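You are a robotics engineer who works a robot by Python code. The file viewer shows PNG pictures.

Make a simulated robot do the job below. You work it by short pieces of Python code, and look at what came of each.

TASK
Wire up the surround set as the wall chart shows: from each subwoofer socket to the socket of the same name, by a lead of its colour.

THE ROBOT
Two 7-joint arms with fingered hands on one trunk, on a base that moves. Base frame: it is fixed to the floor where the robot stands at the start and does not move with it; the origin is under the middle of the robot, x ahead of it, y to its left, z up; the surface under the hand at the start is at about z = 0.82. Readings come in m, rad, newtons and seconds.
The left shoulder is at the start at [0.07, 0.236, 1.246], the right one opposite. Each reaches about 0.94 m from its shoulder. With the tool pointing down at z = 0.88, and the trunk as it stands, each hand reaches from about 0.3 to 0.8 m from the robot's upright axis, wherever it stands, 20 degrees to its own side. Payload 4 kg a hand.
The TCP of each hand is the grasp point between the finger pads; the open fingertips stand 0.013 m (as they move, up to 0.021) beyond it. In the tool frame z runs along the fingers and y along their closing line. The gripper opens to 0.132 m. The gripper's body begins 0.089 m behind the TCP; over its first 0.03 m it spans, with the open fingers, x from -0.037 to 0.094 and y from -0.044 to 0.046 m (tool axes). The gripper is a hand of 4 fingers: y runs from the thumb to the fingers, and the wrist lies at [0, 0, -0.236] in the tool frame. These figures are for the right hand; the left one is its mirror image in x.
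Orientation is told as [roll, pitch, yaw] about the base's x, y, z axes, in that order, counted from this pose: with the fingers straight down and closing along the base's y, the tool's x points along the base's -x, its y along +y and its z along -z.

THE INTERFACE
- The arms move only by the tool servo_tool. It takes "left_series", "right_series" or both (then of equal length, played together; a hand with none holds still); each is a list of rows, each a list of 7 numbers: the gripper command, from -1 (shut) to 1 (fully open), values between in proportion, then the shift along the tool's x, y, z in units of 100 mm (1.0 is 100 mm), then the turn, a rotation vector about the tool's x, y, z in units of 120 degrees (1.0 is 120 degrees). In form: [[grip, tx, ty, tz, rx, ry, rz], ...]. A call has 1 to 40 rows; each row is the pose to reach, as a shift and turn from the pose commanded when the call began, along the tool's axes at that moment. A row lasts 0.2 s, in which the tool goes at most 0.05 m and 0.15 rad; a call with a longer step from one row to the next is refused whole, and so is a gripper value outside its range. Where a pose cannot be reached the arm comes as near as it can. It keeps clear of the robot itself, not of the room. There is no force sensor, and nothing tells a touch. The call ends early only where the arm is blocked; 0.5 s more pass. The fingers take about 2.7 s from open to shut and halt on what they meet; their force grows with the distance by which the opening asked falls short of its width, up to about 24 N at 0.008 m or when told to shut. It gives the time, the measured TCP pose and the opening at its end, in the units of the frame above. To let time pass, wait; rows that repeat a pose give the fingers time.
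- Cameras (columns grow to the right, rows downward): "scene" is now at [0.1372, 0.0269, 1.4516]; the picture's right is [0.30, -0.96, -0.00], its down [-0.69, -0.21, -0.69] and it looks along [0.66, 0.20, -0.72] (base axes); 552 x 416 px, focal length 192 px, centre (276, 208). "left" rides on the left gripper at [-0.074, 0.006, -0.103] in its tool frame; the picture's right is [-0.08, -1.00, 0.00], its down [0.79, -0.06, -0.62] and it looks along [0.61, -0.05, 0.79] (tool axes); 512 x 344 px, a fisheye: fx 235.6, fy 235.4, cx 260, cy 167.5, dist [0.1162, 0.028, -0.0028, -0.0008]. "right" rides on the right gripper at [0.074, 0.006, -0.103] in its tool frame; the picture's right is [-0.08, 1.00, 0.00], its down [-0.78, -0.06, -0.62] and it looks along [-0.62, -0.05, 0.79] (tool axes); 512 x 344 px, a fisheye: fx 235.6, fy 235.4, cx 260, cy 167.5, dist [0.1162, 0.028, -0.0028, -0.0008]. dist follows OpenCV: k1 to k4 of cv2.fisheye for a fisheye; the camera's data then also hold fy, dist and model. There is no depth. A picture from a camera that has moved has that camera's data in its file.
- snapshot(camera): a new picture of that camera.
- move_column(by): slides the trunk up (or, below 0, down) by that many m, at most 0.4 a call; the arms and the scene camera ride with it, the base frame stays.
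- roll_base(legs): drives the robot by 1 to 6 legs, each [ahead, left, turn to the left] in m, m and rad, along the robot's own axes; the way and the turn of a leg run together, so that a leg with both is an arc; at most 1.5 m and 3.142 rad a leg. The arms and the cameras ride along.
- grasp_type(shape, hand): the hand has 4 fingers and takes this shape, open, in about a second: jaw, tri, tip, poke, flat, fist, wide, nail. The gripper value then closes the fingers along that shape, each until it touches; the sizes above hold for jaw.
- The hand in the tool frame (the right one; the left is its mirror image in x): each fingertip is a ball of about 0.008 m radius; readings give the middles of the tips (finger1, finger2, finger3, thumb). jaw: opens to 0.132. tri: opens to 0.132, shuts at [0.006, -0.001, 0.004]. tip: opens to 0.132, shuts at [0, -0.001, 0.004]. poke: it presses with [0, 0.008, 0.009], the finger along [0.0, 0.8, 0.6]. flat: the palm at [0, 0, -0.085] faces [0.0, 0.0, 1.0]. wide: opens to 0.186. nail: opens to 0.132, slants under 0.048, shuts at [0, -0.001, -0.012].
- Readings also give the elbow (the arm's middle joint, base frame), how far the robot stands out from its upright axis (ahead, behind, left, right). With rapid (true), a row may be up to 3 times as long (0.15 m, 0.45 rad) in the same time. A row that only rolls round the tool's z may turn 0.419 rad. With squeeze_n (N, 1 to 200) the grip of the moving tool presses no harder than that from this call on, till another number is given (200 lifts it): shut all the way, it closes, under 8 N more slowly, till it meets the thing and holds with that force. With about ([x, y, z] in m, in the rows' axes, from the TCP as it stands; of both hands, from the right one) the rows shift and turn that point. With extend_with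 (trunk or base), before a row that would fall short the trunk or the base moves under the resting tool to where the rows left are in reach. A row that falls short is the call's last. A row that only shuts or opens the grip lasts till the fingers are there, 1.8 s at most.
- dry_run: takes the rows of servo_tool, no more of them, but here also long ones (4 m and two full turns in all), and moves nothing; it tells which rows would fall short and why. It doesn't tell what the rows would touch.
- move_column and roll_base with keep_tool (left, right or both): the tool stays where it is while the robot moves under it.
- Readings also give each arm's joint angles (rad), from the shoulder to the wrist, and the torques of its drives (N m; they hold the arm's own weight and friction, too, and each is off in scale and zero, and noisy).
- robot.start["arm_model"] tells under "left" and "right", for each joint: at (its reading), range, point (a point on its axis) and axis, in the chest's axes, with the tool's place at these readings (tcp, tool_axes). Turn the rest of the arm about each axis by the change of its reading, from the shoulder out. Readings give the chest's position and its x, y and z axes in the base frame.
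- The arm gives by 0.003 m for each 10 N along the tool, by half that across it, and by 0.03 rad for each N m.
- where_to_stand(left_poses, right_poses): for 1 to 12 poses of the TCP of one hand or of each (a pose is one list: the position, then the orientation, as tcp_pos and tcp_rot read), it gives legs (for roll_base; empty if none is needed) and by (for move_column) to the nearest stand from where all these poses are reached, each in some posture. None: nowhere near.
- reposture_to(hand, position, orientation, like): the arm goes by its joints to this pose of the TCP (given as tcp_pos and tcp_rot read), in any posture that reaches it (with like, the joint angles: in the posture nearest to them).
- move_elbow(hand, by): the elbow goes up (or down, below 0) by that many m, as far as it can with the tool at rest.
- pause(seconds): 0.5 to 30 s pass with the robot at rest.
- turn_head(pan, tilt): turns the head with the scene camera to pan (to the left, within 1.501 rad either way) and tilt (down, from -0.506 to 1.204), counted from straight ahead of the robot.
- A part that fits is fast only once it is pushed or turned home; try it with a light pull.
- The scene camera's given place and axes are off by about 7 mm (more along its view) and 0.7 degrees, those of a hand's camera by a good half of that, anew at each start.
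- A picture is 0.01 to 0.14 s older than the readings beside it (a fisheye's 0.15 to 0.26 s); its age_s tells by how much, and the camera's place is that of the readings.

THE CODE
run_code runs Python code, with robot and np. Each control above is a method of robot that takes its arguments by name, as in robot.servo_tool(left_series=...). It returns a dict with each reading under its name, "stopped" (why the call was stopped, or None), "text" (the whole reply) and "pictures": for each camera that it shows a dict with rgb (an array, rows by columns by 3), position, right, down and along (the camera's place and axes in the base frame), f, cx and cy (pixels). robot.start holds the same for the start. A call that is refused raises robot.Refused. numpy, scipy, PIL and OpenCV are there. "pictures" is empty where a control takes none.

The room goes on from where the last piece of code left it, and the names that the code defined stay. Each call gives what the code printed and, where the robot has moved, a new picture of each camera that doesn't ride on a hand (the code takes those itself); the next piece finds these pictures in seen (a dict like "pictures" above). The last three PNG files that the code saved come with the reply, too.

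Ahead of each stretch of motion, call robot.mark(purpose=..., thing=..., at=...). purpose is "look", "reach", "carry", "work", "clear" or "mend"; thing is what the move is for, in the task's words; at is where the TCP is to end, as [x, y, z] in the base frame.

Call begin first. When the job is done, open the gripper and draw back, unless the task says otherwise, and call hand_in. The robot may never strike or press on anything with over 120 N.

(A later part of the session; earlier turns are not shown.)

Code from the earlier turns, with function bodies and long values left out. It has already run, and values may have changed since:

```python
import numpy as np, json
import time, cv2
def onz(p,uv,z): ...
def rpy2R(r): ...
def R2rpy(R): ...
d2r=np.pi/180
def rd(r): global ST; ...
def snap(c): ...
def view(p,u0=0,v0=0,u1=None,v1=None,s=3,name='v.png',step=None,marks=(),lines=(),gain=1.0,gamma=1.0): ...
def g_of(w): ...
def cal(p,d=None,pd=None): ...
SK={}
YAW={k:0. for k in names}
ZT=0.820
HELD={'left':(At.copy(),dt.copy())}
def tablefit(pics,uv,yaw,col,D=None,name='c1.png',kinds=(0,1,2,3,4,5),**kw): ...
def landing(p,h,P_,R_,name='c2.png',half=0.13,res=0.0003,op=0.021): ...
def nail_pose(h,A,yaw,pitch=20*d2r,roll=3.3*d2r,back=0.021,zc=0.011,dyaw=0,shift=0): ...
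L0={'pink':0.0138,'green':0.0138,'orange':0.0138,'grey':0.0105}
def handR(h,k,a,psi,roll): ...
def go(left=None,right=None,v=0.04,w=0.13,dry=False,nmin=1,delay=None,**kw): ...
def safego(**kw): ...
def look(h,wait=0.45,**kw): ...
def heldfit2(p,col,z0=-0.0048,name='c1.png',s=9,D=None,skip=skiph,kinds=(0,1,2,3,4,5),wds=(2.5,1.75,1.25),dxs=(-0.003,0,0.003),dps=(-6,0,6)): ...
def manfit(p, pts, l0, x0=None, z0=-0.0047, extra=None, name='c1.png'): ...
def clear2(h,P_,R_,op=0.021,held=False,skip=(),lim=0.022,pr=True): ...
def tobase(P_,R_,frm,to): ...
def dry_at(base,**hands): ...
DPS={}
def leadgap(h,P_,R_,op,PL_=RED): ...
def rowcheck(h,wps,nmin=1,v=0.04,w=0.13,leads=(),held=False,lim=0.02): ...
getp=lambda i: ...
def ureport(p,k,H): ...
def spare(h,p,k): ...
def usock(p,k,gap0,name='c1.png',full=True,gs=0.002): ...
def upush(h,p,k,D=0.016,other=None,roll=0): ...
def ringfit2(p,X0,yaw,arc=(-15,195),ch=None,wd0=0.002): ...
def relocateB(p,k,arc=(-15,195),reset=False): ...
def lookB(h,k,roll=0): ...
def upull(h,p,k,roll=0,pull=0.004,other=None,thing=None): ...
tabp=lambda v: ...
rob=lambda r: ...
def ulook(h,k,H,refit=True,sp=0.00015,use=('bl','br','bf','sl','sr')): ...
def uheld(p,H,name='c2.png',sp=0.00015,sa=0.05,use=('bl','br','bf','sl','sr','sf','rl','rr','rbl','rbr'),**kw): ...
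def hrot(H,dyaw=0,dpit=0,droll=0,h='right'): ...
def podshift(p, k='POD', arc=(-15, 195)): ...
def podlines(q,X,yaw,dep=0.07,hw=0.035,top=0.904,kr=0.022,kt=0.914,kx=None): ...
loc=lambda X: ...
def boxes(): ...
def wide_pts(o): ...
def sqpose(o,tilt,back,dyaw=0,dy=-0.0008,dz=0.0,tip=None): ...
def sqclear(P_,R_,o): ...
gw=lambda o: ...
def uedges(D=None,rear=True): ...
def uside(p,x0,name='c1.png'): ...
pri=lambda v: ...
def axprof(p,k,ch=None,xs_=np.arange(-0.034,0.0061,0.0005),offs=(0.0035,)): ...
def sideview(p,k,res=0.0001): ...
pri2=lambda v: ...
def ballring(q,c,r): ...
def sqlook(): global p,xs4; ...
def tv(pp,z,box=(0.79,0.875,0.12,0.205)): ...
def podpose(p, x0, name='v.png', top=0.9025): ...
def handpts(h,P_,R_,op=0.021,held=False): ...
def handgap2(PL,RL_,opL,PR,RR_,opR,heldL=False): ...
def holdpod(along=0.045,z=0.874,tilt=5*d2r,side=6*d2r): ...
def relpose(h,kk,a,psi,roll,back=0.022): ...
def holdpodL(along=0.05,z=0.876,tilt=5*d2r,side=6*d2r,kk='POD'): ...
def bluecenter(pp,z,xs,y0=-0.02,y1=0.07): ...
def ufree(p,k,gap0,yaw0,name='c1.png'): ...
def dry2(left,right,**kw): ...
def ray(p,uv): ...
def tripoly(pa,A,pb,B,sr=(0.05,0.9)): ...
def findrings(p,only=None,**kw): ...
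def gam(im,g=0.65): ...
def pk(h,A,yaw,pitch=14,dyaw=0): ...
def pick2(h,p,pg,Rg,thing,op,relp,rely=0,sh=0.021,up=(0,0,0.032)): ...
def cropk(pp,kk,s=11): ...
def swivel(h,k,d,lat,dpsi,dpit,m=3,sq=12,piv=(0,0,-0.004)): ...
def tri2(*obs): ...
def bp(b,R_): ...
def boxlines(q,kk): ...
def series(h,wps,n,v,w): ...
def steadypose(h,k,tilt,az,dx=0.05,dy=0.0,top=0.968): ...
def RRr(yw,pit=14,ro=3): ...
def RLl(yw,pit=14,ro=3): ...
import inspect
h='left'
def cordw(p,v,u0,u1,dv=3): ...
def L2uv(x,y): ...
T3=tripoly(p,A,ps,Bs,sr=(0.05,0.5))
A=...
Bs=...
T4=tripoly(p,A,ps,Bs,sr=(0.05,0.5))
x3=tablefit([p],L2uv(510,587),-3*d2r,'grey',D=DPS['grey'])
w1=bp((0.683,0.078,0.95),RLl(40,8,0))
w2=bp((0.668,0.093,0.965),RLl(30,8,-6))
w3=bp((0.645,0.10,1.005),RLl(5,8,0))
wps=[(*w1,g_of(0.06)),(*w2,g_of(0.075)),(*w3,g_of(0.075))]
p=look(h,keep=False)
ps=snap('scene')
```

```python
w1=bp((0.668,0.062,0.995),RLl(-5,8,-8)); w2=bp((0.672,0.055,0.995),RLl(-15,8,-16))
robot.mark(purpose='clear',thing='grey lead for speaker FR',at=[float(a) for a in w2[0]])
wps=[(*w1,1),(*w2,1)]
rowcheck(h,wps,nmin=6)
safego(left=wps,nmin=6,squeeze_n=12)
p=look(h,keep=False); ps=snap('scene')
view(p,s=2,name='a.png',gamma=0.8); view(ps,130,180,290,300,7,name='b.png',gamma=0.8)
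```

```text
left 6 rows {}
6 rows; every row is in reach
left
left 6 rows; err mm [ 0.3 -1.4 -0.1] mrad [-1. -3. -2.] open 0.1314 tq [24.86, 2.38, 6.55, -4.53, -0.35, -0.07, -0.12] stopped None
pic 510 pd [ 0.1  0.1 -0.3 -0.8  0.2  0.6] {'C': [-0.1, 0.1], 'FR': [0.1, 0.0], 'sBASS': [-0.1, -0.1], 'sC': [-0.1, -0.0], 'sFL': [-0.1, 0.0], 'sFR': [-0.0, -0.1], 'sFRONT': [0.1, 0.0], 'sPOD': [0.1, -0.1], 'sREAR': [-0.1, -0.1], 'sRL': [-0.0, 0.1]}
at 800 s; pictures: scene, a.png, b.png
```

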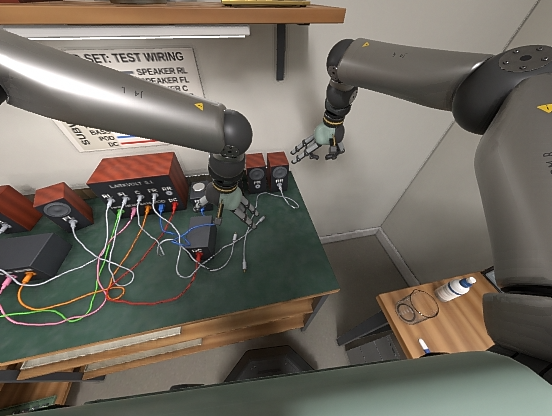

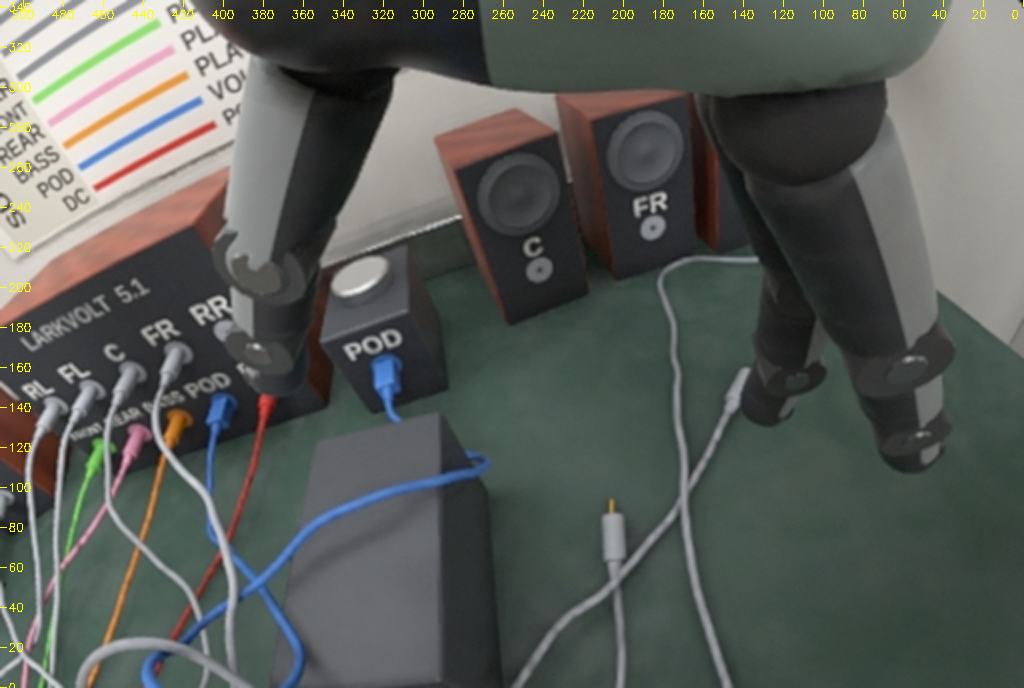

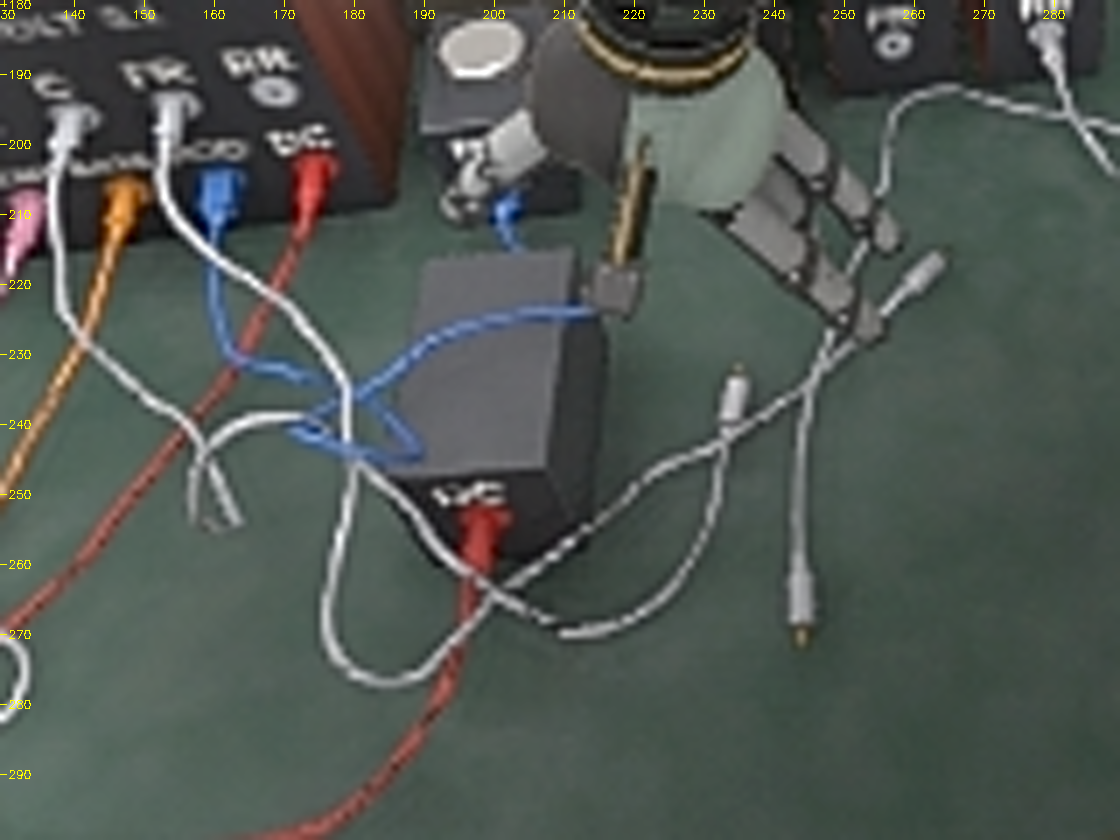

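```python
qs=cal(ps); Bs3=[(181,246),(186,251),(190,256),(200,264),(210,269.5),(220,267),(228,258),(232,247),(233,241)]
for uv in Bs3: print(uv,[onz(qs,uv,z).round(3).tolist() for z in (0.823,0.85,0.88)])
for yw in (-60,-75,-90):
    P_,R_=bp((0.565,0.10,0.91),RLl(yw,12,8)); print(yw); clear2('left',P_,R_,0.02,lim=0.04); P_,R_=bp((0.565,0.10,0.845),RLl(yw,12,8)); clear2('left',P_,R_,0.02,lim=0.04)
w1=bp((0.62,0.07,1.0),RLl(-50,10,-2)); w2=bp((0.565,0.095,0.915),RLl(-80,12,8))
wps=[(*w1,g_of(0.06)),(*w2,g_of(0.02))]
rowcheck(h,wps,nmin=10); go(left=wps,nmin=10,dry=True);
```

```text
(181, 246) [[0.69, 0.231, 0.823], [0.672, 0.22, 0.85], [0.652, 0.208, 0.88]]
(186, 251) [[0.666, 0.212, 0.823], [0.649, 0.201, 0.85], [0.63, 0.19, 0.88]]
(190, 256) [[0.643, 0.196, 0.823], [0.627, 0.186, 0.85], [0.609, 0.176, 0.88]]
(200, 264) [[0.606, 0.161, 0.823], [0.591, 0.152, 0.85], [0.575, 0.143, 0.88]]
(210, 269.5) [[0.58, 0.127, 0.823], [0.566, 0.121, 0.85], [0.551, 0.113, 0.88]]
(220, 267) [[0.582, 0.095, 0.823], [0.568, 0.089, 0.85], [0.553, 0.084, 0.88]]
(228, 258) [[0.61, 0.067, 0.823], [0.595, 0.063, 0.85], [0.579, 0.059, 0.88]]
(232, 247) [[0.651, 0.051, 0.823], [0.634, 0.048, 0.85], [0.616, 0.044, 0.88]]
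(233, 241) [[0.675, 0.046, 0.823], [0.658, 0.043, 0.85], [0.638, 0.04, 0.88]]
-60
clear DC thD 12 | plug DC thD 39
clear plug DC thP -6 | DC thP -5
-75
clear DC thD 8
clear DC thP -13 | plug DC thP 6
-90
clear DC thD 7
clear DC thP -13 | plug DC thP 21
left 11 rows {'DC': (4.0, 'thD', 10)}
11 rows; every row is in reach
left
at 800 s; pictures: scene
```

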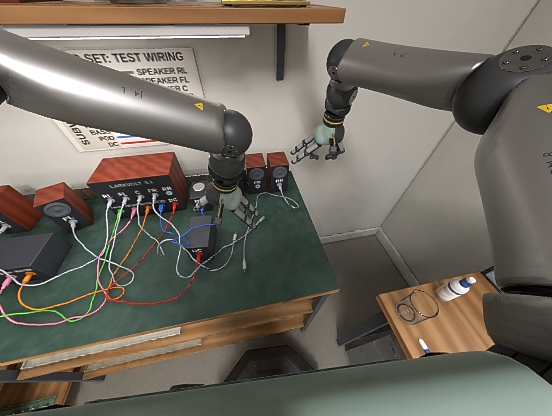

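```python
print(SK['DC'],YAW['DC']/d2r)
YAW['DC']=-6.04*d2r; SK['DC']=np.array([0.6228+0.038*np.sin(6.04*d2r),0.1197+0.038*np.cos(6.04*d2r),SK['DC'][2]])
psA=ps
w1=bp((0.60,0.04,0.975),RLl(-22,10,2))
robot.mark(purpose='reach',thing='grey lead for speaker C',at=[0.578,0.076,0.835])
wps=[(*w1,g_of(0.075))]
rowcheck(h,wps,nmin=5); safego(left=wps,nmin=5)
pA=look(h,keep=False); view(pA,s=2,name='a.png',gamma=0.8)
w2=bp((0.572,0.075,0.905),RLl(-48,12,8)); wps=[(*w2,g_of(0.03))]
rowcheck(h,wps,nmin=6); safego(left=wps,nmin=6)
p=look(h,keep=False); view(p,s=2,name='b.png',gamma=0.8)
```

```text
[0.61864173 0.14452297 0.86415201] -2.6
left 5 rows {}
5 rows; every row is in reach
left
left 5 rows; err mm [ 0.1 -0.2  0.4] mrad [-3.  0. -3.] open 0.0758 tq [23.22, 0.33, 7.65, -2.13, 0.34, -0.07, -0.06] stopped None
pic 512 pd [-0.1  0.2 -0.1 -0.6  0.   0.6] {'C': [0.0, 0.2], 'FR': [0.2, 0.2], 'RR': [-0.5, -0.6], 'sDC': [-0.0, -0.2], 'sFR': [0.0, -0.1], 'sPOD': [-0.0, 0.0], 'sRR': [-0.0, -0.1]}
left 6 rows {'DC': (11.0, 'thD', 4)}
6 rows; every row is in reach
left
left 6 rows; err mm [1.  1.4 0.2] mrad [-3. -0. -1.] open 0.0309 tq [22.83, -0.15, 7.62, -0.04, 0.66, 0.08, -0.09] stopped None
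pic 513 pd [-0.4 -0.3 -0.4  0.4  1.  -1.4] {'RR': [-0.3, -0.3]}
at 804 s; pictures: scene, a.png, b.png
```

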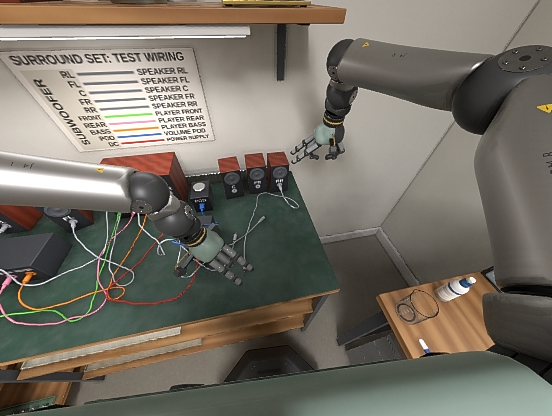

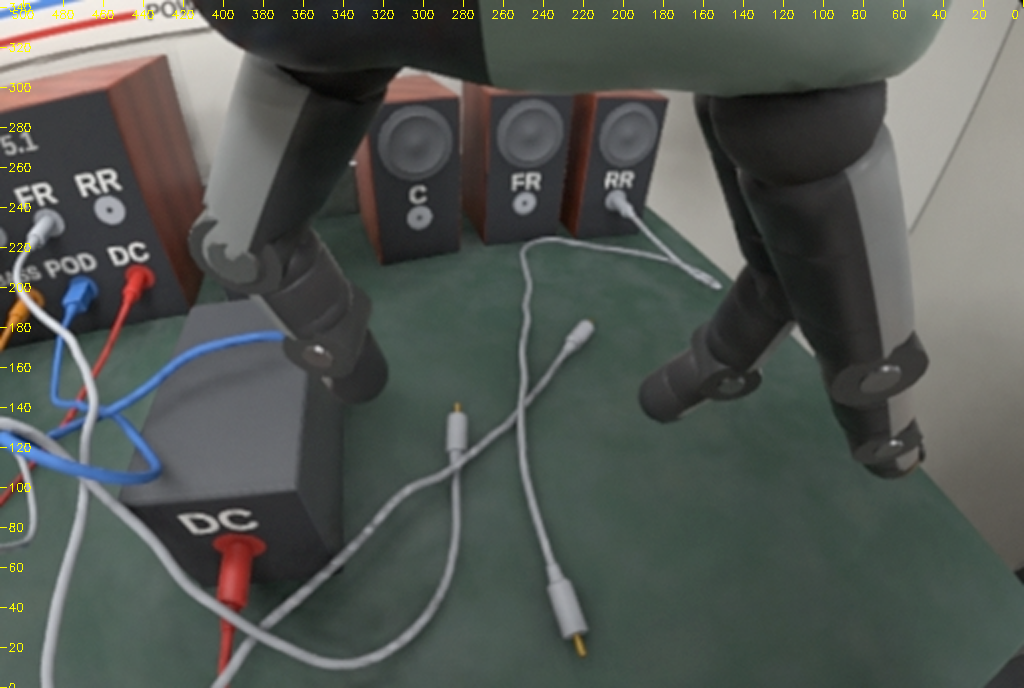

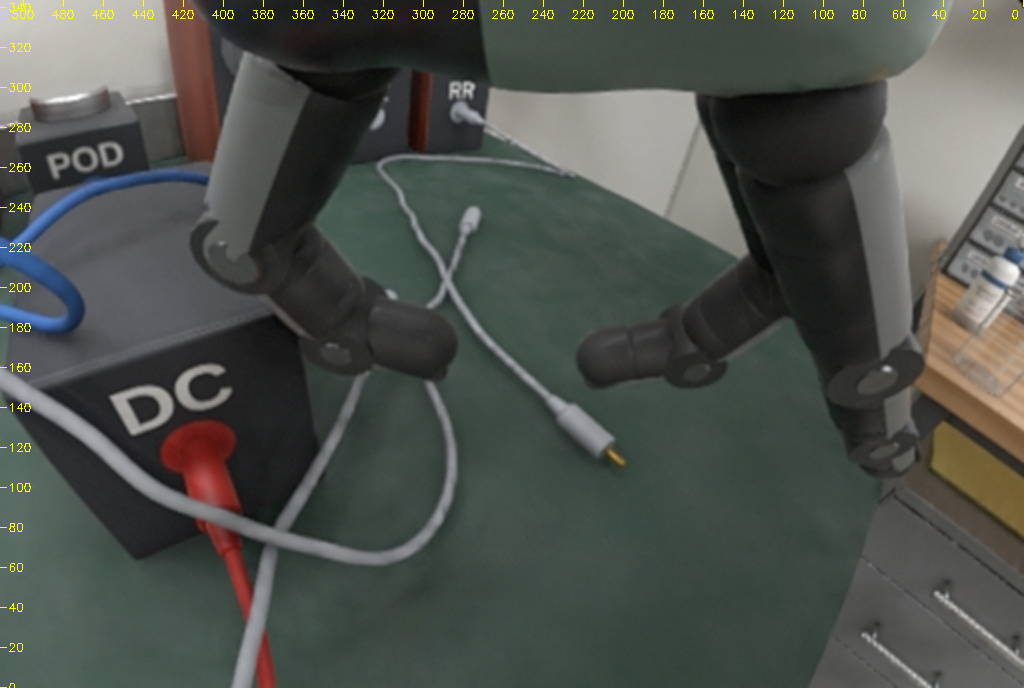

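```python
def ridge(p,pts,rad=4,n=None):
    # refine hand-read points onto the bright cord's centre line
    pts=np.array(pts,float); g=p['rgb'].astype(np.float32).mean(2); out=[]
    for j,u in enumerate(pts):
        t=pts[min(j+1,len(pts)-1)]-pts[max(j-1,0)]; t/=np.linalg.norm(t); nn=np.array([-t[1],t[0]]); s=np.linspace(-rad-3,rad+3,141)
        U=(u[None,None]+s[None,:,None]*nn+np.array([-0.7,0,0.7])[:,None,None]*t).astype(np.float32)
        y=cv2.remap(g,U[...,0],U[...,1],cv2.INTER_LINEAR).mean(0); c_=np.abs(s)<=rad; j0=np.where(c_)[0][y[c_].argmax()]; th=(y[j0]+np.percentile(y,15))/2; a=b=j0
        while a>0 and y[a]>th: a-=1
        while b<len(y)-1 and y[b]>th: b+=1
        out.append(u+nn*(s[a]+s[b])/2)
    return np.array(out)
A=ridge(p,[L2uv(*a) for a in [(60,420),(120,468),(170,500),(235,524),(310,547),(350,556),(390,557),(420,542),(440,515),(451,480),(450,445),(441,410)]])
B=ridge(pA,[L2uv(*a) for a in [(100,495),(130,520),(160,550),(185,585),(215,607),(280,643),(305,657),(335,665),(365,660),(395,645),(420,625),(440,595),(452,560),(456,520),(456,490)]])
T3=tripoly(p,A,pA,B,sr=(0.05,0.35)); print(T3.round(4))
print(tripoly(p,A,psA,Bs3,sr=(0.05,0.35)).round(4))
```

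```text
[[0.6141 0.1775 0.903  0.0526]
 [0.6052 0.1706 0.8906 0.4878]
 [0.5974 0.1643 0.8814 0.3814]
 [0.5893 0.1536 0.8716 0.1285]
 [0.5797 0.1395 0.859  0.6495]
 [0.5745 0.1309 0.851  0.143 ]
 [0.5719 0.1193 0.8399 0.1155]
 [0.5778 0.1029 0.821  0.3054]
 [0.5773 0.0947 0.8324 0.0662]
 [0.5885 0.0799 0.8275 0.0182]
 [0.6026 0.0681 0.8258 0.0463]
 [0.6207 0.0591 0.825  0.1183]]
[[0.6066 0.1756 0.909  0.05  ]
 [0.598  0.1692 0.898  0.0599]
 [0.5963 0.1642 0.8828 0.1028]
 [0.587  0.1536 0.8751 0.04  ]
 [0.5773 0.14   0.8636 0.0424]
 [0.5738 0.1312 0.8526 0.0214]
 [0.5666 0.1225 0.8536 0.0225]
 [0.558  0.1192 0.8734 0.0049]
 [0.5781 0.094  0.8305 0.0175]
 [0.5474 0.1219 0.9162 0.0882]
 [0.5994 0.0713 0.8316 0.0821]
 [0.6177 0.0618 0.8295 0.0269]]
at 804 s; pictures: none, as the robot has not moved
```

```python
A4=ridge(p,[L2uv(*a) for a in [(245,680),(255,620),(268,560),(290,515),(315,475),(340,425),(360,385)]])
B4=ridge(pA,[L2uv(*a) for a in [(222,682),(245,645),(275,615),(305,590),(340,560),(375,522),(410,487),(445,472)]])
T4=tripoly(p,A4,pA,B4,sr=(0.05,0.35)); print(T4.round(4))
for c in ([0.575,0.100,0.833],[0.578,0.094,0.832]):
  for yw,pit,ro in((-55,12,4),(-65,12,4),(-55,20,4),(-45,15,4),(-65,20,4),(-75,15,4)):
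    P_,R_=bp(c,RLl(yw,pit,ro)); print(c,yw,pit,ro,leadgap('left',P_,R_,0.016,T4[:,:3]),end=' '); clear2('left',P_,R_,0.016,lim=0.03)
```

```text
[[5.7100e-01 1.7460e-01 8.2300e-01 8.5349e+00]
 [5.6670e-01 1.6010e-01 8.6540e-01 1.9780e-01]
 [5.8040e-01 1.5080e-01 8.6250e-01 3.2600e-02]
 [5.9100e-01 1.3980e-01 8.5950e-01 7.8000e-03]
 [6.0220e-01 1.2660e-01 8.5500e-01 4.6600e-02]
 [6.2010e-01 1.0750e-01 8.4810e-01 4.4200e-02]
 [6.5500e-01 8.1100e-02 8.2500e-01 2.4400e-02]]
[0.575, 0.1, 0.833] -55 12 4 (np.float64(-4.5), 'thDP3') clear DC thP -2 | plug DC thP 3 | table th 3
[0.575, 0.1, 0.833] -65 12 4 (np.float64(-6.6), 'thDP3') clear DC thP -9 | table th 3 | plug DC thP 10
[0.575, 0.1, 0.833] -55 20 4 (np.float64(-3.3), 'thDP3') clear plug DC thP -1 | DC thP 1 | table th 3
[0.575, 0.1, 0.833] -45 15 4 (np.float64(-2.8), 'thDP3') clear plug DC thP -4 | table th 3 | DC thP 7
[0.575, 0.1, 0.833] -65 20 4 (np.float64(-5.2), 'thDP3') clear DC thP -6 | table th 3 | plug DC thP 6
[0.575, 0.1, 0.833] -75 15 4 (np.float64(-8.9), 'thDP3') clear DC thP -13 | table th 3 | plug DC thP 17
[0.578, 0.094, 0.832] -55 12 4 (np.float64(-6.1), 'thDP3') clear DC thP -6 | table th 2 | plug DC thP 8
[0.578, 0.094, 0.832] -65 12 4 (np.float64(-8.3), 'thDP3') clear DC thP -12 | table th 2 | plug DC thP 16
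[0.578, 0.094, 0.832] -55 20 4 (np.float64(-4.9), 'thDP3') clear DC thP -2 | table th 2 | plug DC thP 5
[0.578, 0.094, 0.832] -45 15 4 (np.float64(-4.1), 'thDP3') clear plug DC thP 2 | table th 2 | DC thP 3
[0.578, 0.094, 0.832] -65 20 4 (np.float64(-6.8), 'thDP3') clear DC thP -10 | table th 2 | plug DC thP 11
[0.578, 0.094, 0.832] -75 15 4 (np.float64(-10.1), 'thDP3') clear DC thPK3 -10 | table th 2 | plug DC thPK3 23
at 804 s; pictures: none, as the robot has not moved
```

```python
x5=tablefit([pA,p],L2uv(574,635),180*d2r,'grey',D=DPS['grey'],name='c1.png'); print('g5l',x5[:3].round(4),x5[3]/d2r)
x4=tablefit([pA,p],L2uv(588,325),-51*d2r,'grey',D=DPS['grey'],name='c2.png'); print('g4l',x4[:3].round(4),x4[3]/d2r)
x3=tablefit([pA],L2uv(457,415),-12*d2r,'grey',D=DPS['grey'],name=None); print('g3r',x3[:3].round(4),x3[3]/d2r)
print(np.array(ST['left_fingertips']).round(4),np.array(ST['right_fingertips']).round(4))
for dy in(-6,0,8,15):
    P_,R_=nail_pose('left',x5[:3],x5[3],15*d2r,3.8*d2r,back=0.0228,zc=0.0107,dyaw=dy*d2r); print(dy,leadgap('left',P_,R_,0.02,T3[:,:3]),end=' '); clear2('left',P_,R_,0.02)
P_,R_=nail_pose('left',x5[:3],x5[3],15*d2r,3.8*d2r,back=0.0228,zc=0.0107,dyaw=0); landing(pA,'left',P_,R_,name='a.png')
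print(ST['left_joint angles'],[j['range'] for j in robot.start['arm_model']['left']['joints']] if 'joints' in robot.start['arm_model']['left'] else robot.start['arm_model']['left'].keys())
```

```text
fit A [0.5588 0.0154 0.8263] yaw 178.3 pit -0.7 {} n 132 med 0.27 out 19 sd [0.12 0.11 0.17] [0.3 0.5]
g5l [0.5588 0.0154 0.8263] 178.29939763458242
fit A [ 0.766  -0.0831  0.8263] yaw -51.1 pit 0.7 {} n 156 med 0.22 out 16 sd [0.29 0.26 0.22] [0.3 0.4]
g4l [ 0.766  -0.0831  0.8263] -51.1391070713363
fit A [0.7027 0.0366 0.8257] yaw -14.8 pit 2.3 {} n 69 med 0.2 out 9 sd [0.33 0.12 0.3 ] [0.3 0.8]
g3r [0.7027 0.0366 0.8257] -14.784409155573732
[[-0.0234  0.0973 -0.0084]
 [ 0.0002  0.0225 -0.0117]
 [ 0.0226  0.1028 -0.0143]
 [ 0.     -0.0263 -0.0125]] [[ 0.0232  0.1022 -0.0123]
 [ 0.0002  0.0188 -0.0115]
 [-0.0229  0.1019 -0.0119]
 [-0.0002 -0.0198 -0.0128]]
-6 (np.float64(-7.2), 'f3') clear table th 0 | DC f1 1
0 (np.float64(-0.3), 'f3') clear table th 0 | DC f1 9
8 (np.float64(8.3), 'f1') clear table th 0 | DC f1D 21
15 (np.float64(-2.6), 'f1') clear table th 0
bottoms mm: th 0.1  thD 7.0  thP 29.8  f2 2.6  f2D 11.4  f2P 37.3  f1 3.2  f1D 13.7  f3 15.1  f3D 25.6  f3P 50.1  f3K 84.6  cam 59.5  
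[1.958, 0.675, -2.194, 2.225, -0.846, -0.016, 0.737] dict_keys(['at', 'range', 'point', 'axis', 'slides', 'tcp', 'tool_axes'])
at 804 s; pictures: c1.png, c2.png, a.png
```

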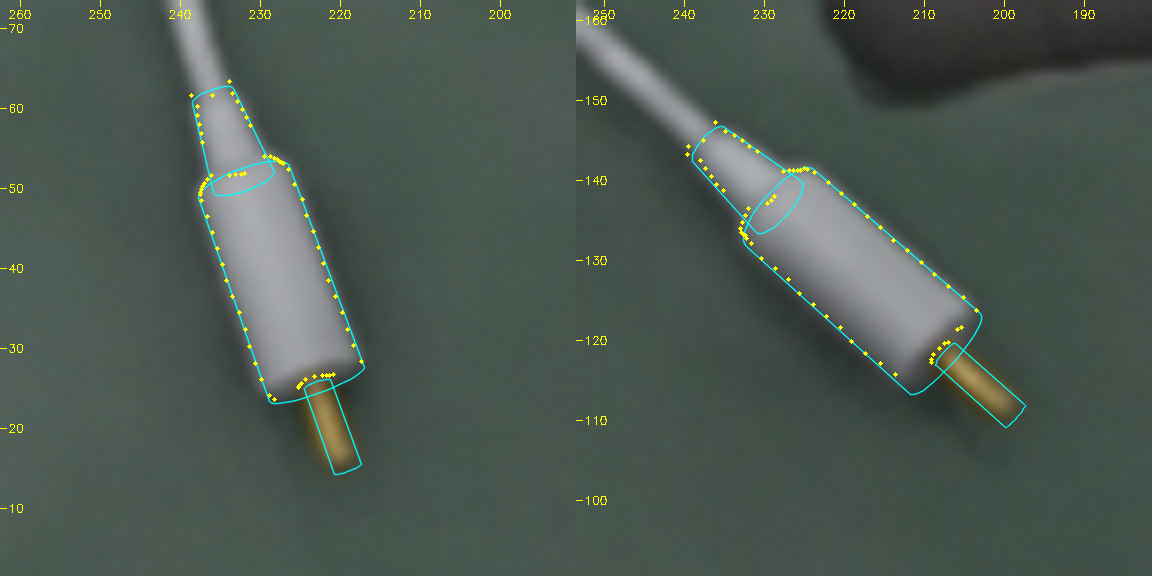

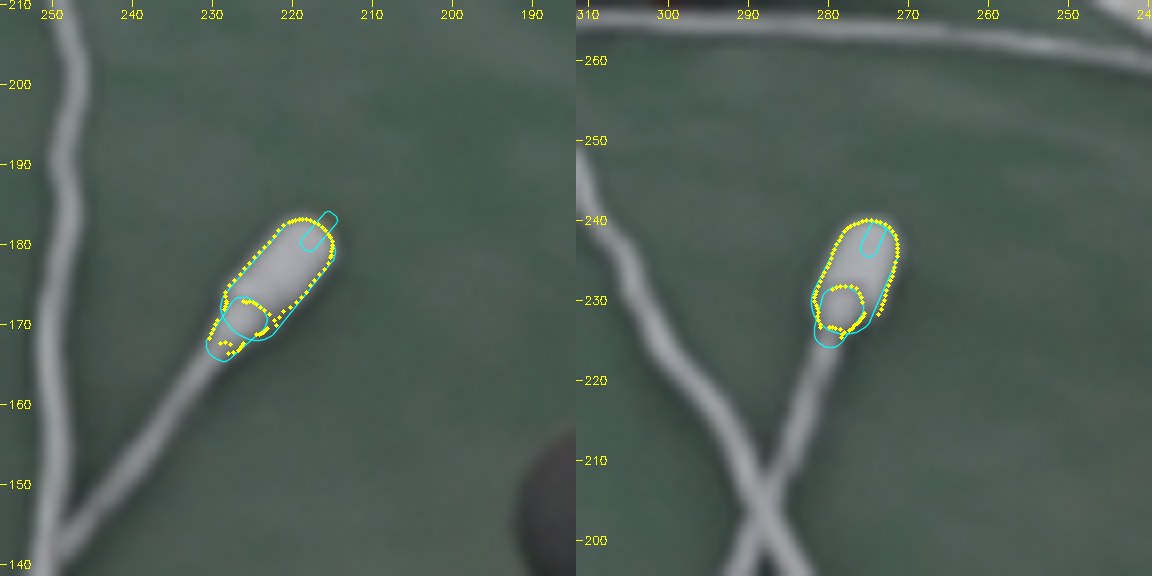

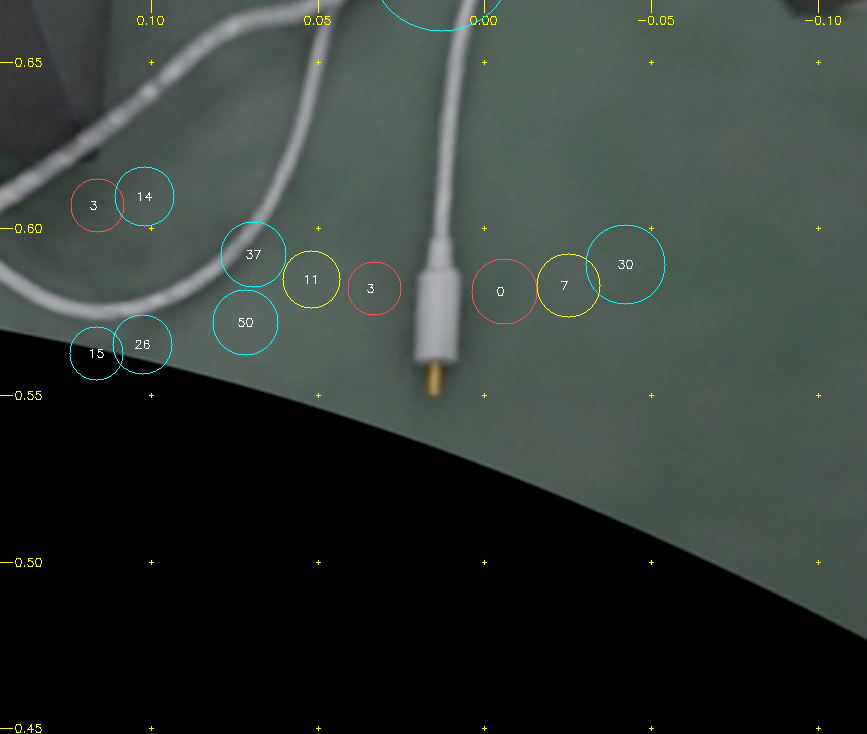

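```python
print(np.round(robot.start['arm_model']['left']['range'],2).tolist())
pg,Rg=nail_pose('left',x5[:3],x5[3],15*d2r,3.8*d2r,back=0.0228,zc=0.0107,dyaw=4*d2r)
pre=pg+np.array([0,0,0.04])
wps=[(*bp((0.565,0.05,0.96),RLl(0,8,8)),g_of(0.02)),(*bp((0.565,0.02,0.975),RLl(70,5,8)),g_of(0.02)),(*bp((0.575,0.012,0.965),RLl(140,8,6)),g_of(0.02)),(*bp((0.58,0.013,0.93),RLl(178,13,5)),g_of(0.02)),(pre,Rg,g_of(0.02)),(pg,Rg,g_of(0.02))]
r=go(left=wps,dry=True,w=0.145); print(r['text'][:900])
```

```text
[[-1.15, 2.97], [-0.4, 2.57], [-2.57, 2.57], [0.03, 2.51], [-1.47, 1.47], [-2.01, 2.01], [-3.0, 3.0]]
32 rows; left hand would fall short: row 15, 16, 17, 18, 19, 20, 21, 22, 23, 24, 25, 26, 27, 28, 29, 30, 31, 32 (row 15: joint 5, 7 at its end (1 is at the shoulder); short by 0.002 m and 0.07 rad; another posture of the arm reaches the last pose; with extend_with the robot looks for a place from which the rows are in reach)
left
left hand would fall short: row 15, 16, 17, 18, 19, 20, 21, 22, 23, 24, 25, 26, 27, 28, 29, 30, 31, 32 (row 15: joint 5, 7 at its end (1 is at the shoulder); short by 0.002 m and 0.07 rad; another posture of the arm reaches the last pose; with extend_with the robot looks for a place from which the rows are in reach)
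left fingertips at the last pose, as now bent (base frame): [[0.599, 0.113, 0.827], [0.581, 0.036, 0.831], [0.556, 0.115, 0.844], [0.583, -0.011, 0.829]]
at 804 s; pictures: scene
```

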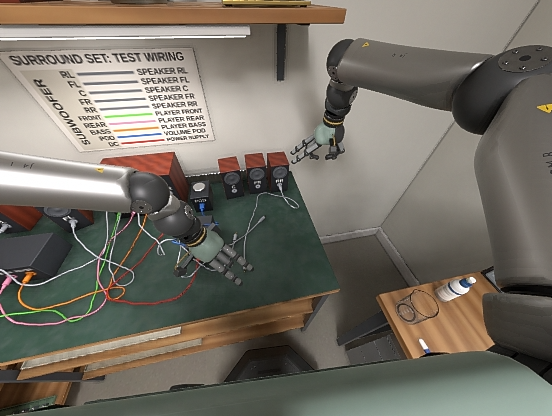

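```python
def pl(PR): return [float(a) for a in PR[0]]+[float(a) for a in R2rpy(PR[1])]
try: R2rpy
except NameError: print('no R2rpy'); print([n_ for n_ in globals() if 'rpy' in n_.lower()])
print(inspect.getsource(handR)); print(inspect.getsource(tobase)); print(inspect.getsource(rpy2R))
print({k_:v for k_,v in ST.items() if k_ not in('pictures','text') and not k_.startswith('left') and not k_.startswith('right')})
```

```text
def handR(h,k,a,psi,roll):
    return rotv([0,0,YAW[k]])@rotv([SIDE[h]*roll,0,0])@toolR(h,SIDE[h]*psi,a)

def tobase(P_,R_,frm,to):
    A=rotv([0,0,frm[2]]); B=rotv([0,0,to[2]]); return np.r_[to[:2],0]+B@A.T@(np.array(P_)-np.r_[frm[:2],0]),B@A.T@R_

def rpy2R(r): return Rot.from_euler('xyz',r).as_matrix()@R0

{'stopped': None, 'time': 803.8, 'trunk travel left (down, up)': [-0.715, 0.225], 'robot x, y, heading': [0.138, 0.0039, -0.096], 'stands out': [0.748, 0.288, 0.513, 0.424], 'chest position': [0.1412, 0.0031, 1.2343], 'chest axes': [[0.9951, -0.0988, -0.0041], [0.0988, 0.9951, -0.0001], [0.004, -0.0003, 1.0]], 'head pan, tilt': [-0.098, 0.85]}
at 804 s; pictures: none, as the robot has not moved
```

```python
RsRR=[relpose('right','sRR',16,2,14,0.031),relpose('right','sRR',12,0,14,0.05)]
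RFR=[relpose('right','FR',16,6,12,0.031)]
LC=[relpose('left','C',16,3,12,0.031)]
Lst=[steadypose('left','FR',62,108,0.049,0.004)]
Rst=[steadypose('right','C',62,-105,0.049,0.0)]
R5=[nail_pose('right',x5[:3],x5[3],15*d2r,3.8*d2r,back=0.0228,zc=0.0107,dyaw=6*d2r)]
def wts(L=None,R=None):
    kw={}
    if L: kw['left_poses']=[pl(a) for a in L]
    if R: kw['right_poses']=[pl(a) for a in R]
    r=robot.where_to_stand(**kw); print(r['text'][:300].replace('\n',' ')); return r
wts(R=RsRR); wts(L=LC+Lst,R=RsRR+RFR+Rst); wts(L=LC+Lst,R=RFR+Rst+R5);
for b in [(0.138,0.004,-0.096),(0.138,0.06,-0.096),(0.138,0.10,-0.05),(0.14,0.05,0.05),(0.14,0.0,0.15),(0.14,0.12,0.0)]:
    print(b,'| R sRR:',dry_at(b,right=[RsRR[0]])[:110],'| L steady:',dry_at(b,left=Lst)[:90],'| L C:',dry_at(b,left=LC)[:90])
```

```text
legs: [[0.0, 0.075, 0.0], [0.0, 0.0, 0.524]] by: -0.1
legs: None by: None
legs: None by: None
(0.138, 0.004, -0.096) | R sRR: right hand would fall short: row 1 (row 1: joint 2 at its end (1 is at the shoulder); short by 0.169 m and 0.1 | L steady: every row is in reach left | L C: every row is in reach left
(0.138, 0.06, -0.096) | R sRR: right hand would fall short: row 1 (row 1: joint 2 at its end (1 is at the shoulder); short by 0.099 m and 0.0 | L steady: every row is in reach left | L C: every row is in reach left
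(0.138, 0.1, -0.05) | R sRR: right hand would fall short: row 1 (row 1: joint 2 at its end (1 is at the shoulder); short by 0.028 m and 0.0 | L steady: left hand would fall short: row 1 (row 1: the arm is stretched; short by 0.009 m and 0.035 | L C: every row is in reach left
(0.14, 0.05, 0.05) | R sRR: right hand would fall short: row 1 (row 1: joint 2 at its end (1 is at the shoulder); short by 0.024 m and 0.0 | L steady: left hand would fall short: row 1 (row 1: the arm is stretched; short by 0.017 m and 0.07  | L C: every row is in reach left
(0.14, 0.0, 0.15) | R sRR: right hand would fall short: row 1 (row 1: joint 2, 3 at its end (1 is at the shoulder); short by 0.024 m and  | L steady: left hand would fall short: row 1 (row 1: the arm is stretched; short by 0.03 m and 0.14 r | L C: every row is in reach left
(0.14, 0.12, 0.0) | R sRR: every row is in reach right | L steady: left hand would fall short: row 1 (row 1: the arm is stretched; short by 0.023 m and 0.105 | L C: every row is in reach left
at 804 s; pictures: scene
```

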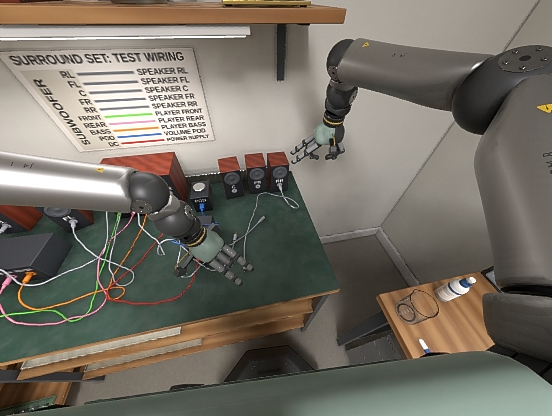

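```python
pg,Rg=nail_pose('left',x5[:3],x5[3],15*d2r,3.8*d2r,back=0.0228,zc=0.0107,dyaw=7*d2r)
pre=pg+np.array([0,0,0.037])
wps=[(*bp((0.572,0.035,0.925),RLl(-85,10,8)),g_of(0.02)),(*bp((0.578,0.016,0.918),RLl(-150,12,6)),g_of(0.02)),(pre+np.array([0,0,0.018]),Rg,g_of(0.02)),(pre,Rg,g_of(0.02))]
r=go(left=wps,dry=True,w=0.145); rowcheck(h,wps,w=0.145,leads=(T3[:,:3],T4[1:,:3]))
r=go(left=wps+[(pg,Rg,g_of(0.02))],dry=True,w=0.145)
print(leadgap('left',pg,Rg,0.02,T3[:,:3]),leadgap('left',pg,Rg,0.02,T4[1:,:3])); clear2('left',pg,Rg,0.02);
```

```text
18 rows; every row is in reach
left
left 18 rows {'DC': (14.0, 'thDP3', 0), 'lead0': (16.6, 'f1', 17), 'lead1': (6.8, 'f1', 17)}
19 rows; every row is in reach
left
(np.float64(10.0), 'f1') (np.float64(7.8), 'f1D')
clear table th 0 | DC f1D 20
at 804 s; pictures: scene
```

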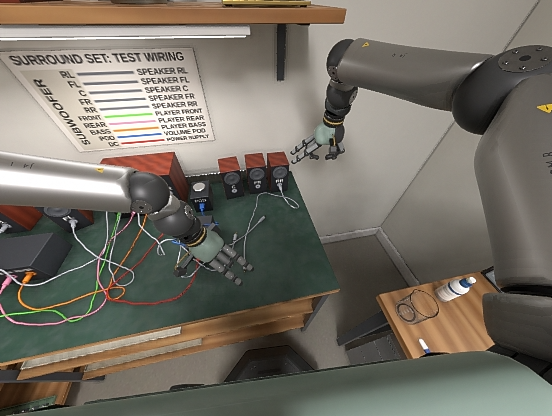

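```python
robot.mark(purpose='reach',thing='grey plug for subwoofer RR',at=[float(a) for a in pg])
safego(left=wps,w=0.145)
p=look(h,keep=False); x5b=tablefit([p],x5[:3],x5[3],'grey',D=DPS['grey'],name='c1.png'); print(x5b[:3].round(4),x5b[3]/d2r)
pg,Rg=nail_pose('left',x5b[:3],x5b[3],15*d2r,3.8*d2r,back=0.0228,zc=0.0107,dyaw=7*d2r); landing(p,'left',pg,Rg,name='c2.png'); view(p,s=2,name='a.png',gamma=0.8); print(ST['left_joint angles'])
```

```text
18 rows; every row is in reach
left
left 18 rows; err mm [ 1.2  0.6 -0.9] mrad [ 2.  4. -2.] open 0.02 tq [27.15, 0.99, 6.43, -2.21, 0.22, 0.19, -0.06] stopped None
pic 514 no rings
fit A [0.5613 0.0148 0.8258] yaw 177.7 pit -1.8 {} n 77 med 0.21 out 4 sd [0.33 0.05 0.26] [0.1 0.4]
[0.5613 0.0148 0.8258] 177.68308900573987
bottoms mm: th 0.1  thD 7.0  thP 29.8  f2 2.6  f2D 11.4  f2P 37.3  f1 3.2  f1D 13.7  f3 15.1  f3D 25.6  f3P 50.1  f3K 84.6  cam 59.5  
[1.888, 0.161, -2.253, 1.728, -0.935, 0.485, -1.421]
at 808 s; pictures: scene, c1.png, c2.png, a.png
```

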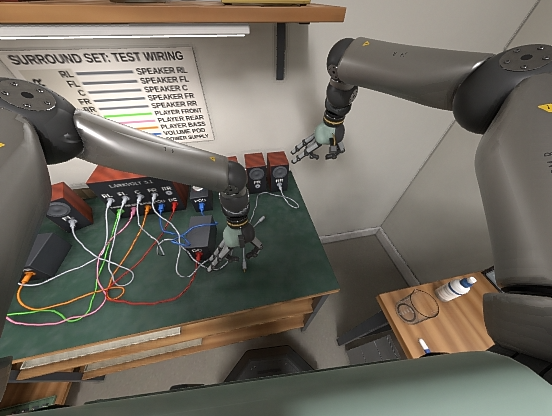

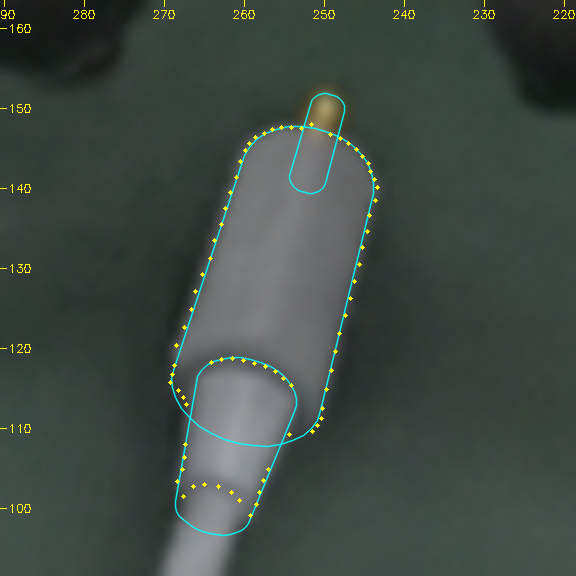

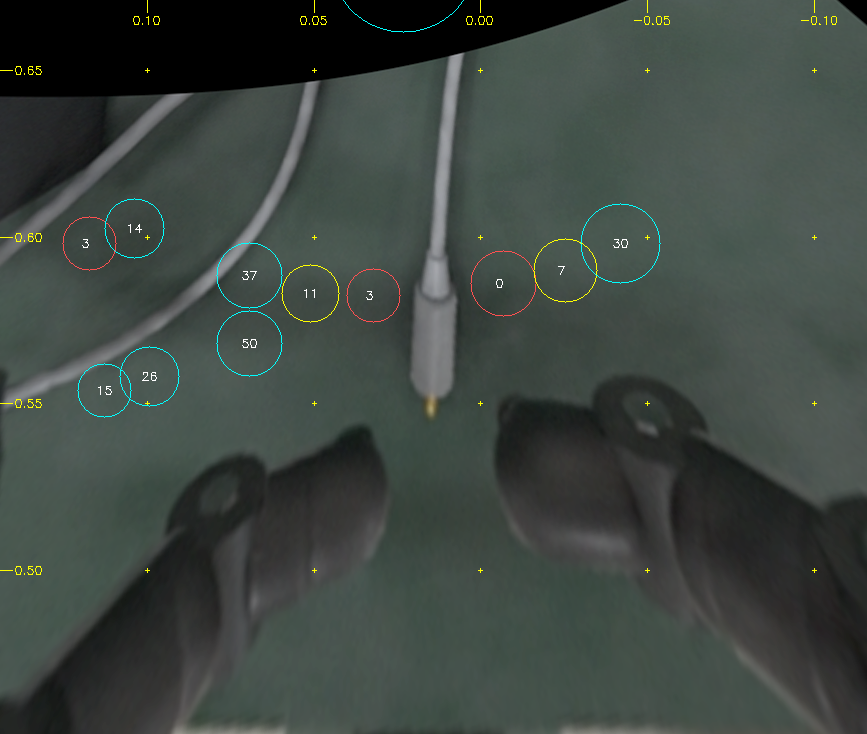

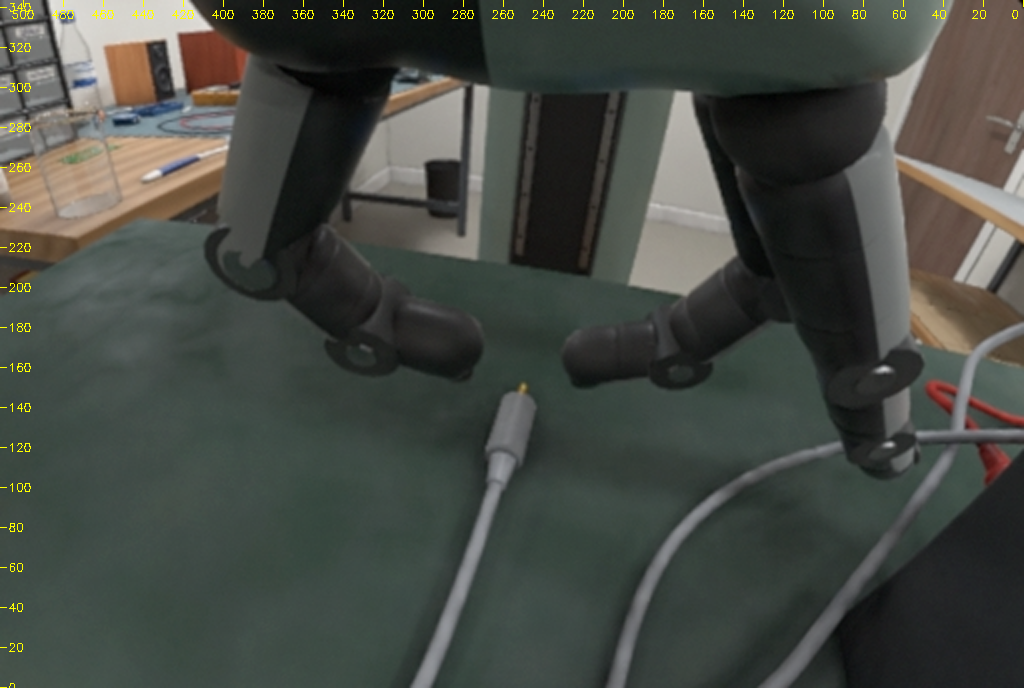

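```python
A5=x5b[:3].copy(); A5[0]=0.5598
pg,Rg=nail_pose('left',A5,x5b[3],15*d2r,3.8*d2r,back=0.0228,zc=0.0107,dyaw=7*d2r)
p,ok=pick2(h,p,pg,Rg,'grey plug for subwoofer RR',0.020,14,rely=7,sh=0.021,up=(0.004,-0.004,0.032))
print(ok,HELD[h],ST['left_opening']); view(p,s=2,name='a.png',gamma=0.8)
```

```text
left grab: err [0.9 0.6 1.4] open 0.0071 stopped None [[-0.0229, 0.0946, -0.006], [0.0006, 0.0098, -0.011], [0.0224, 0.0891, -0.0019], [0.0007, -0.0139, -0.0129]]
left 3 rows; err mm [ 1.4 -0.2 -0.3] mrad [3. 3. 2.] open 0.0061 tq [27.67, 1.11, 6.96, -1.25, 0.01, 0.3, -0.12] stopped None
pic 515 no rings
held: score 22 of 30; in tool [18.6  0.1 -4.3] rel pitch 1.6 yaw 11.1 axis at x=0 [ 0.  -3.5 -4.8]
True (array([ 0.01864251,  0.00011437, -0.00428395]), array([0.98102045, 0.19193201, 0.02758586])) 0.0061
at 812 s; pictures: scene, c2.png, a.png
```

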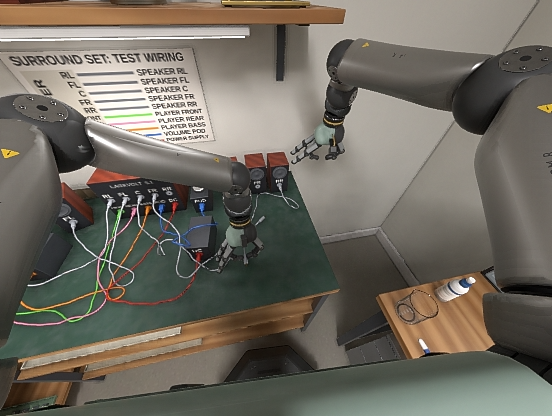

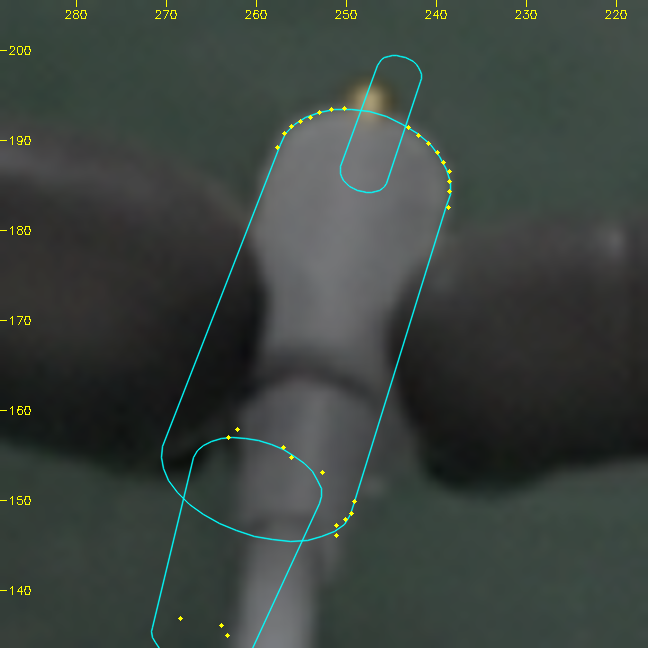

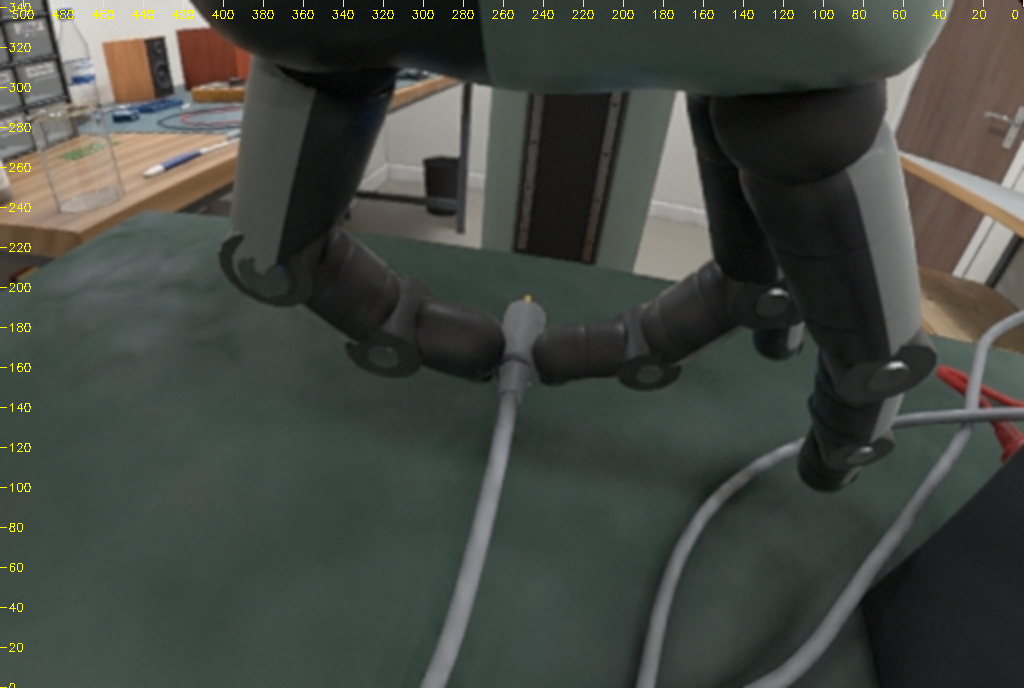

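```python
print(DPS['grey'],L0['grey'])
view(p,225,130,280,210,11,name='a.png',gamma=0.6,gain=1.2)
```

```text
{'R': np.float64(0.005873697506758294), 'L': np.float64(0.02579103094245592), 'r1': np.float64(0.003943091738689282), 'r2': np.float64(0.0027763523176548128), 'l1': np.float64(0.01164864163852136), 'r0': 0.0016, 'l0': 0.0102, 'r3': 0.0025} 0.0102
at 812 s; pictures: a.png
```

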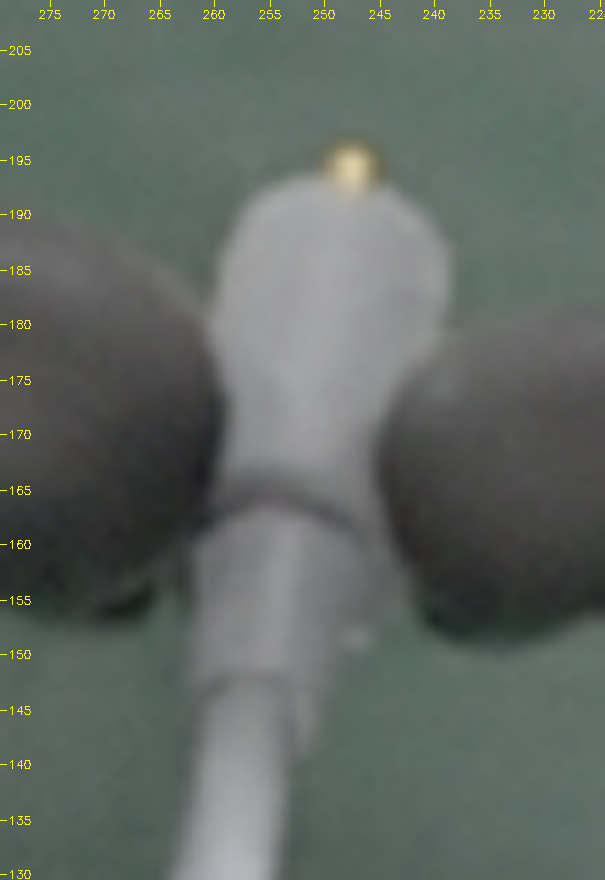

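```python
HELD[h]=(np.array([0.022,-0.0015,0.0005]),np.array([0.96,0.07,0.26]))
manfit(p,{'front':(248.3,193.6),'rel':(254,163.2),'end':(256.2,147.8),'tip':(247.5,194.2)},L0['grey'])
heldfit2(p,'grey',name='c2.png',D=DPS['grey'],dxs=(0,),dps=(0,))
```

```text
res [-0.3 -0.5 -0.8  2.   0.6 -1.4  0.6 -0.   0.1] sd [0.5 0.2 0.4] [0.6 0.5]
in tool [22.7 -0.8  0.7] rel pitch 13.4 yaw 3.2
held: score 27 of 41; in tool [22.7 -0.4  0.6] rel pitch 13.4 yaw 3.4 axis at x=0 [ 0.  -1.8 -4.8]
at 812 s; pictures: c2.png
```

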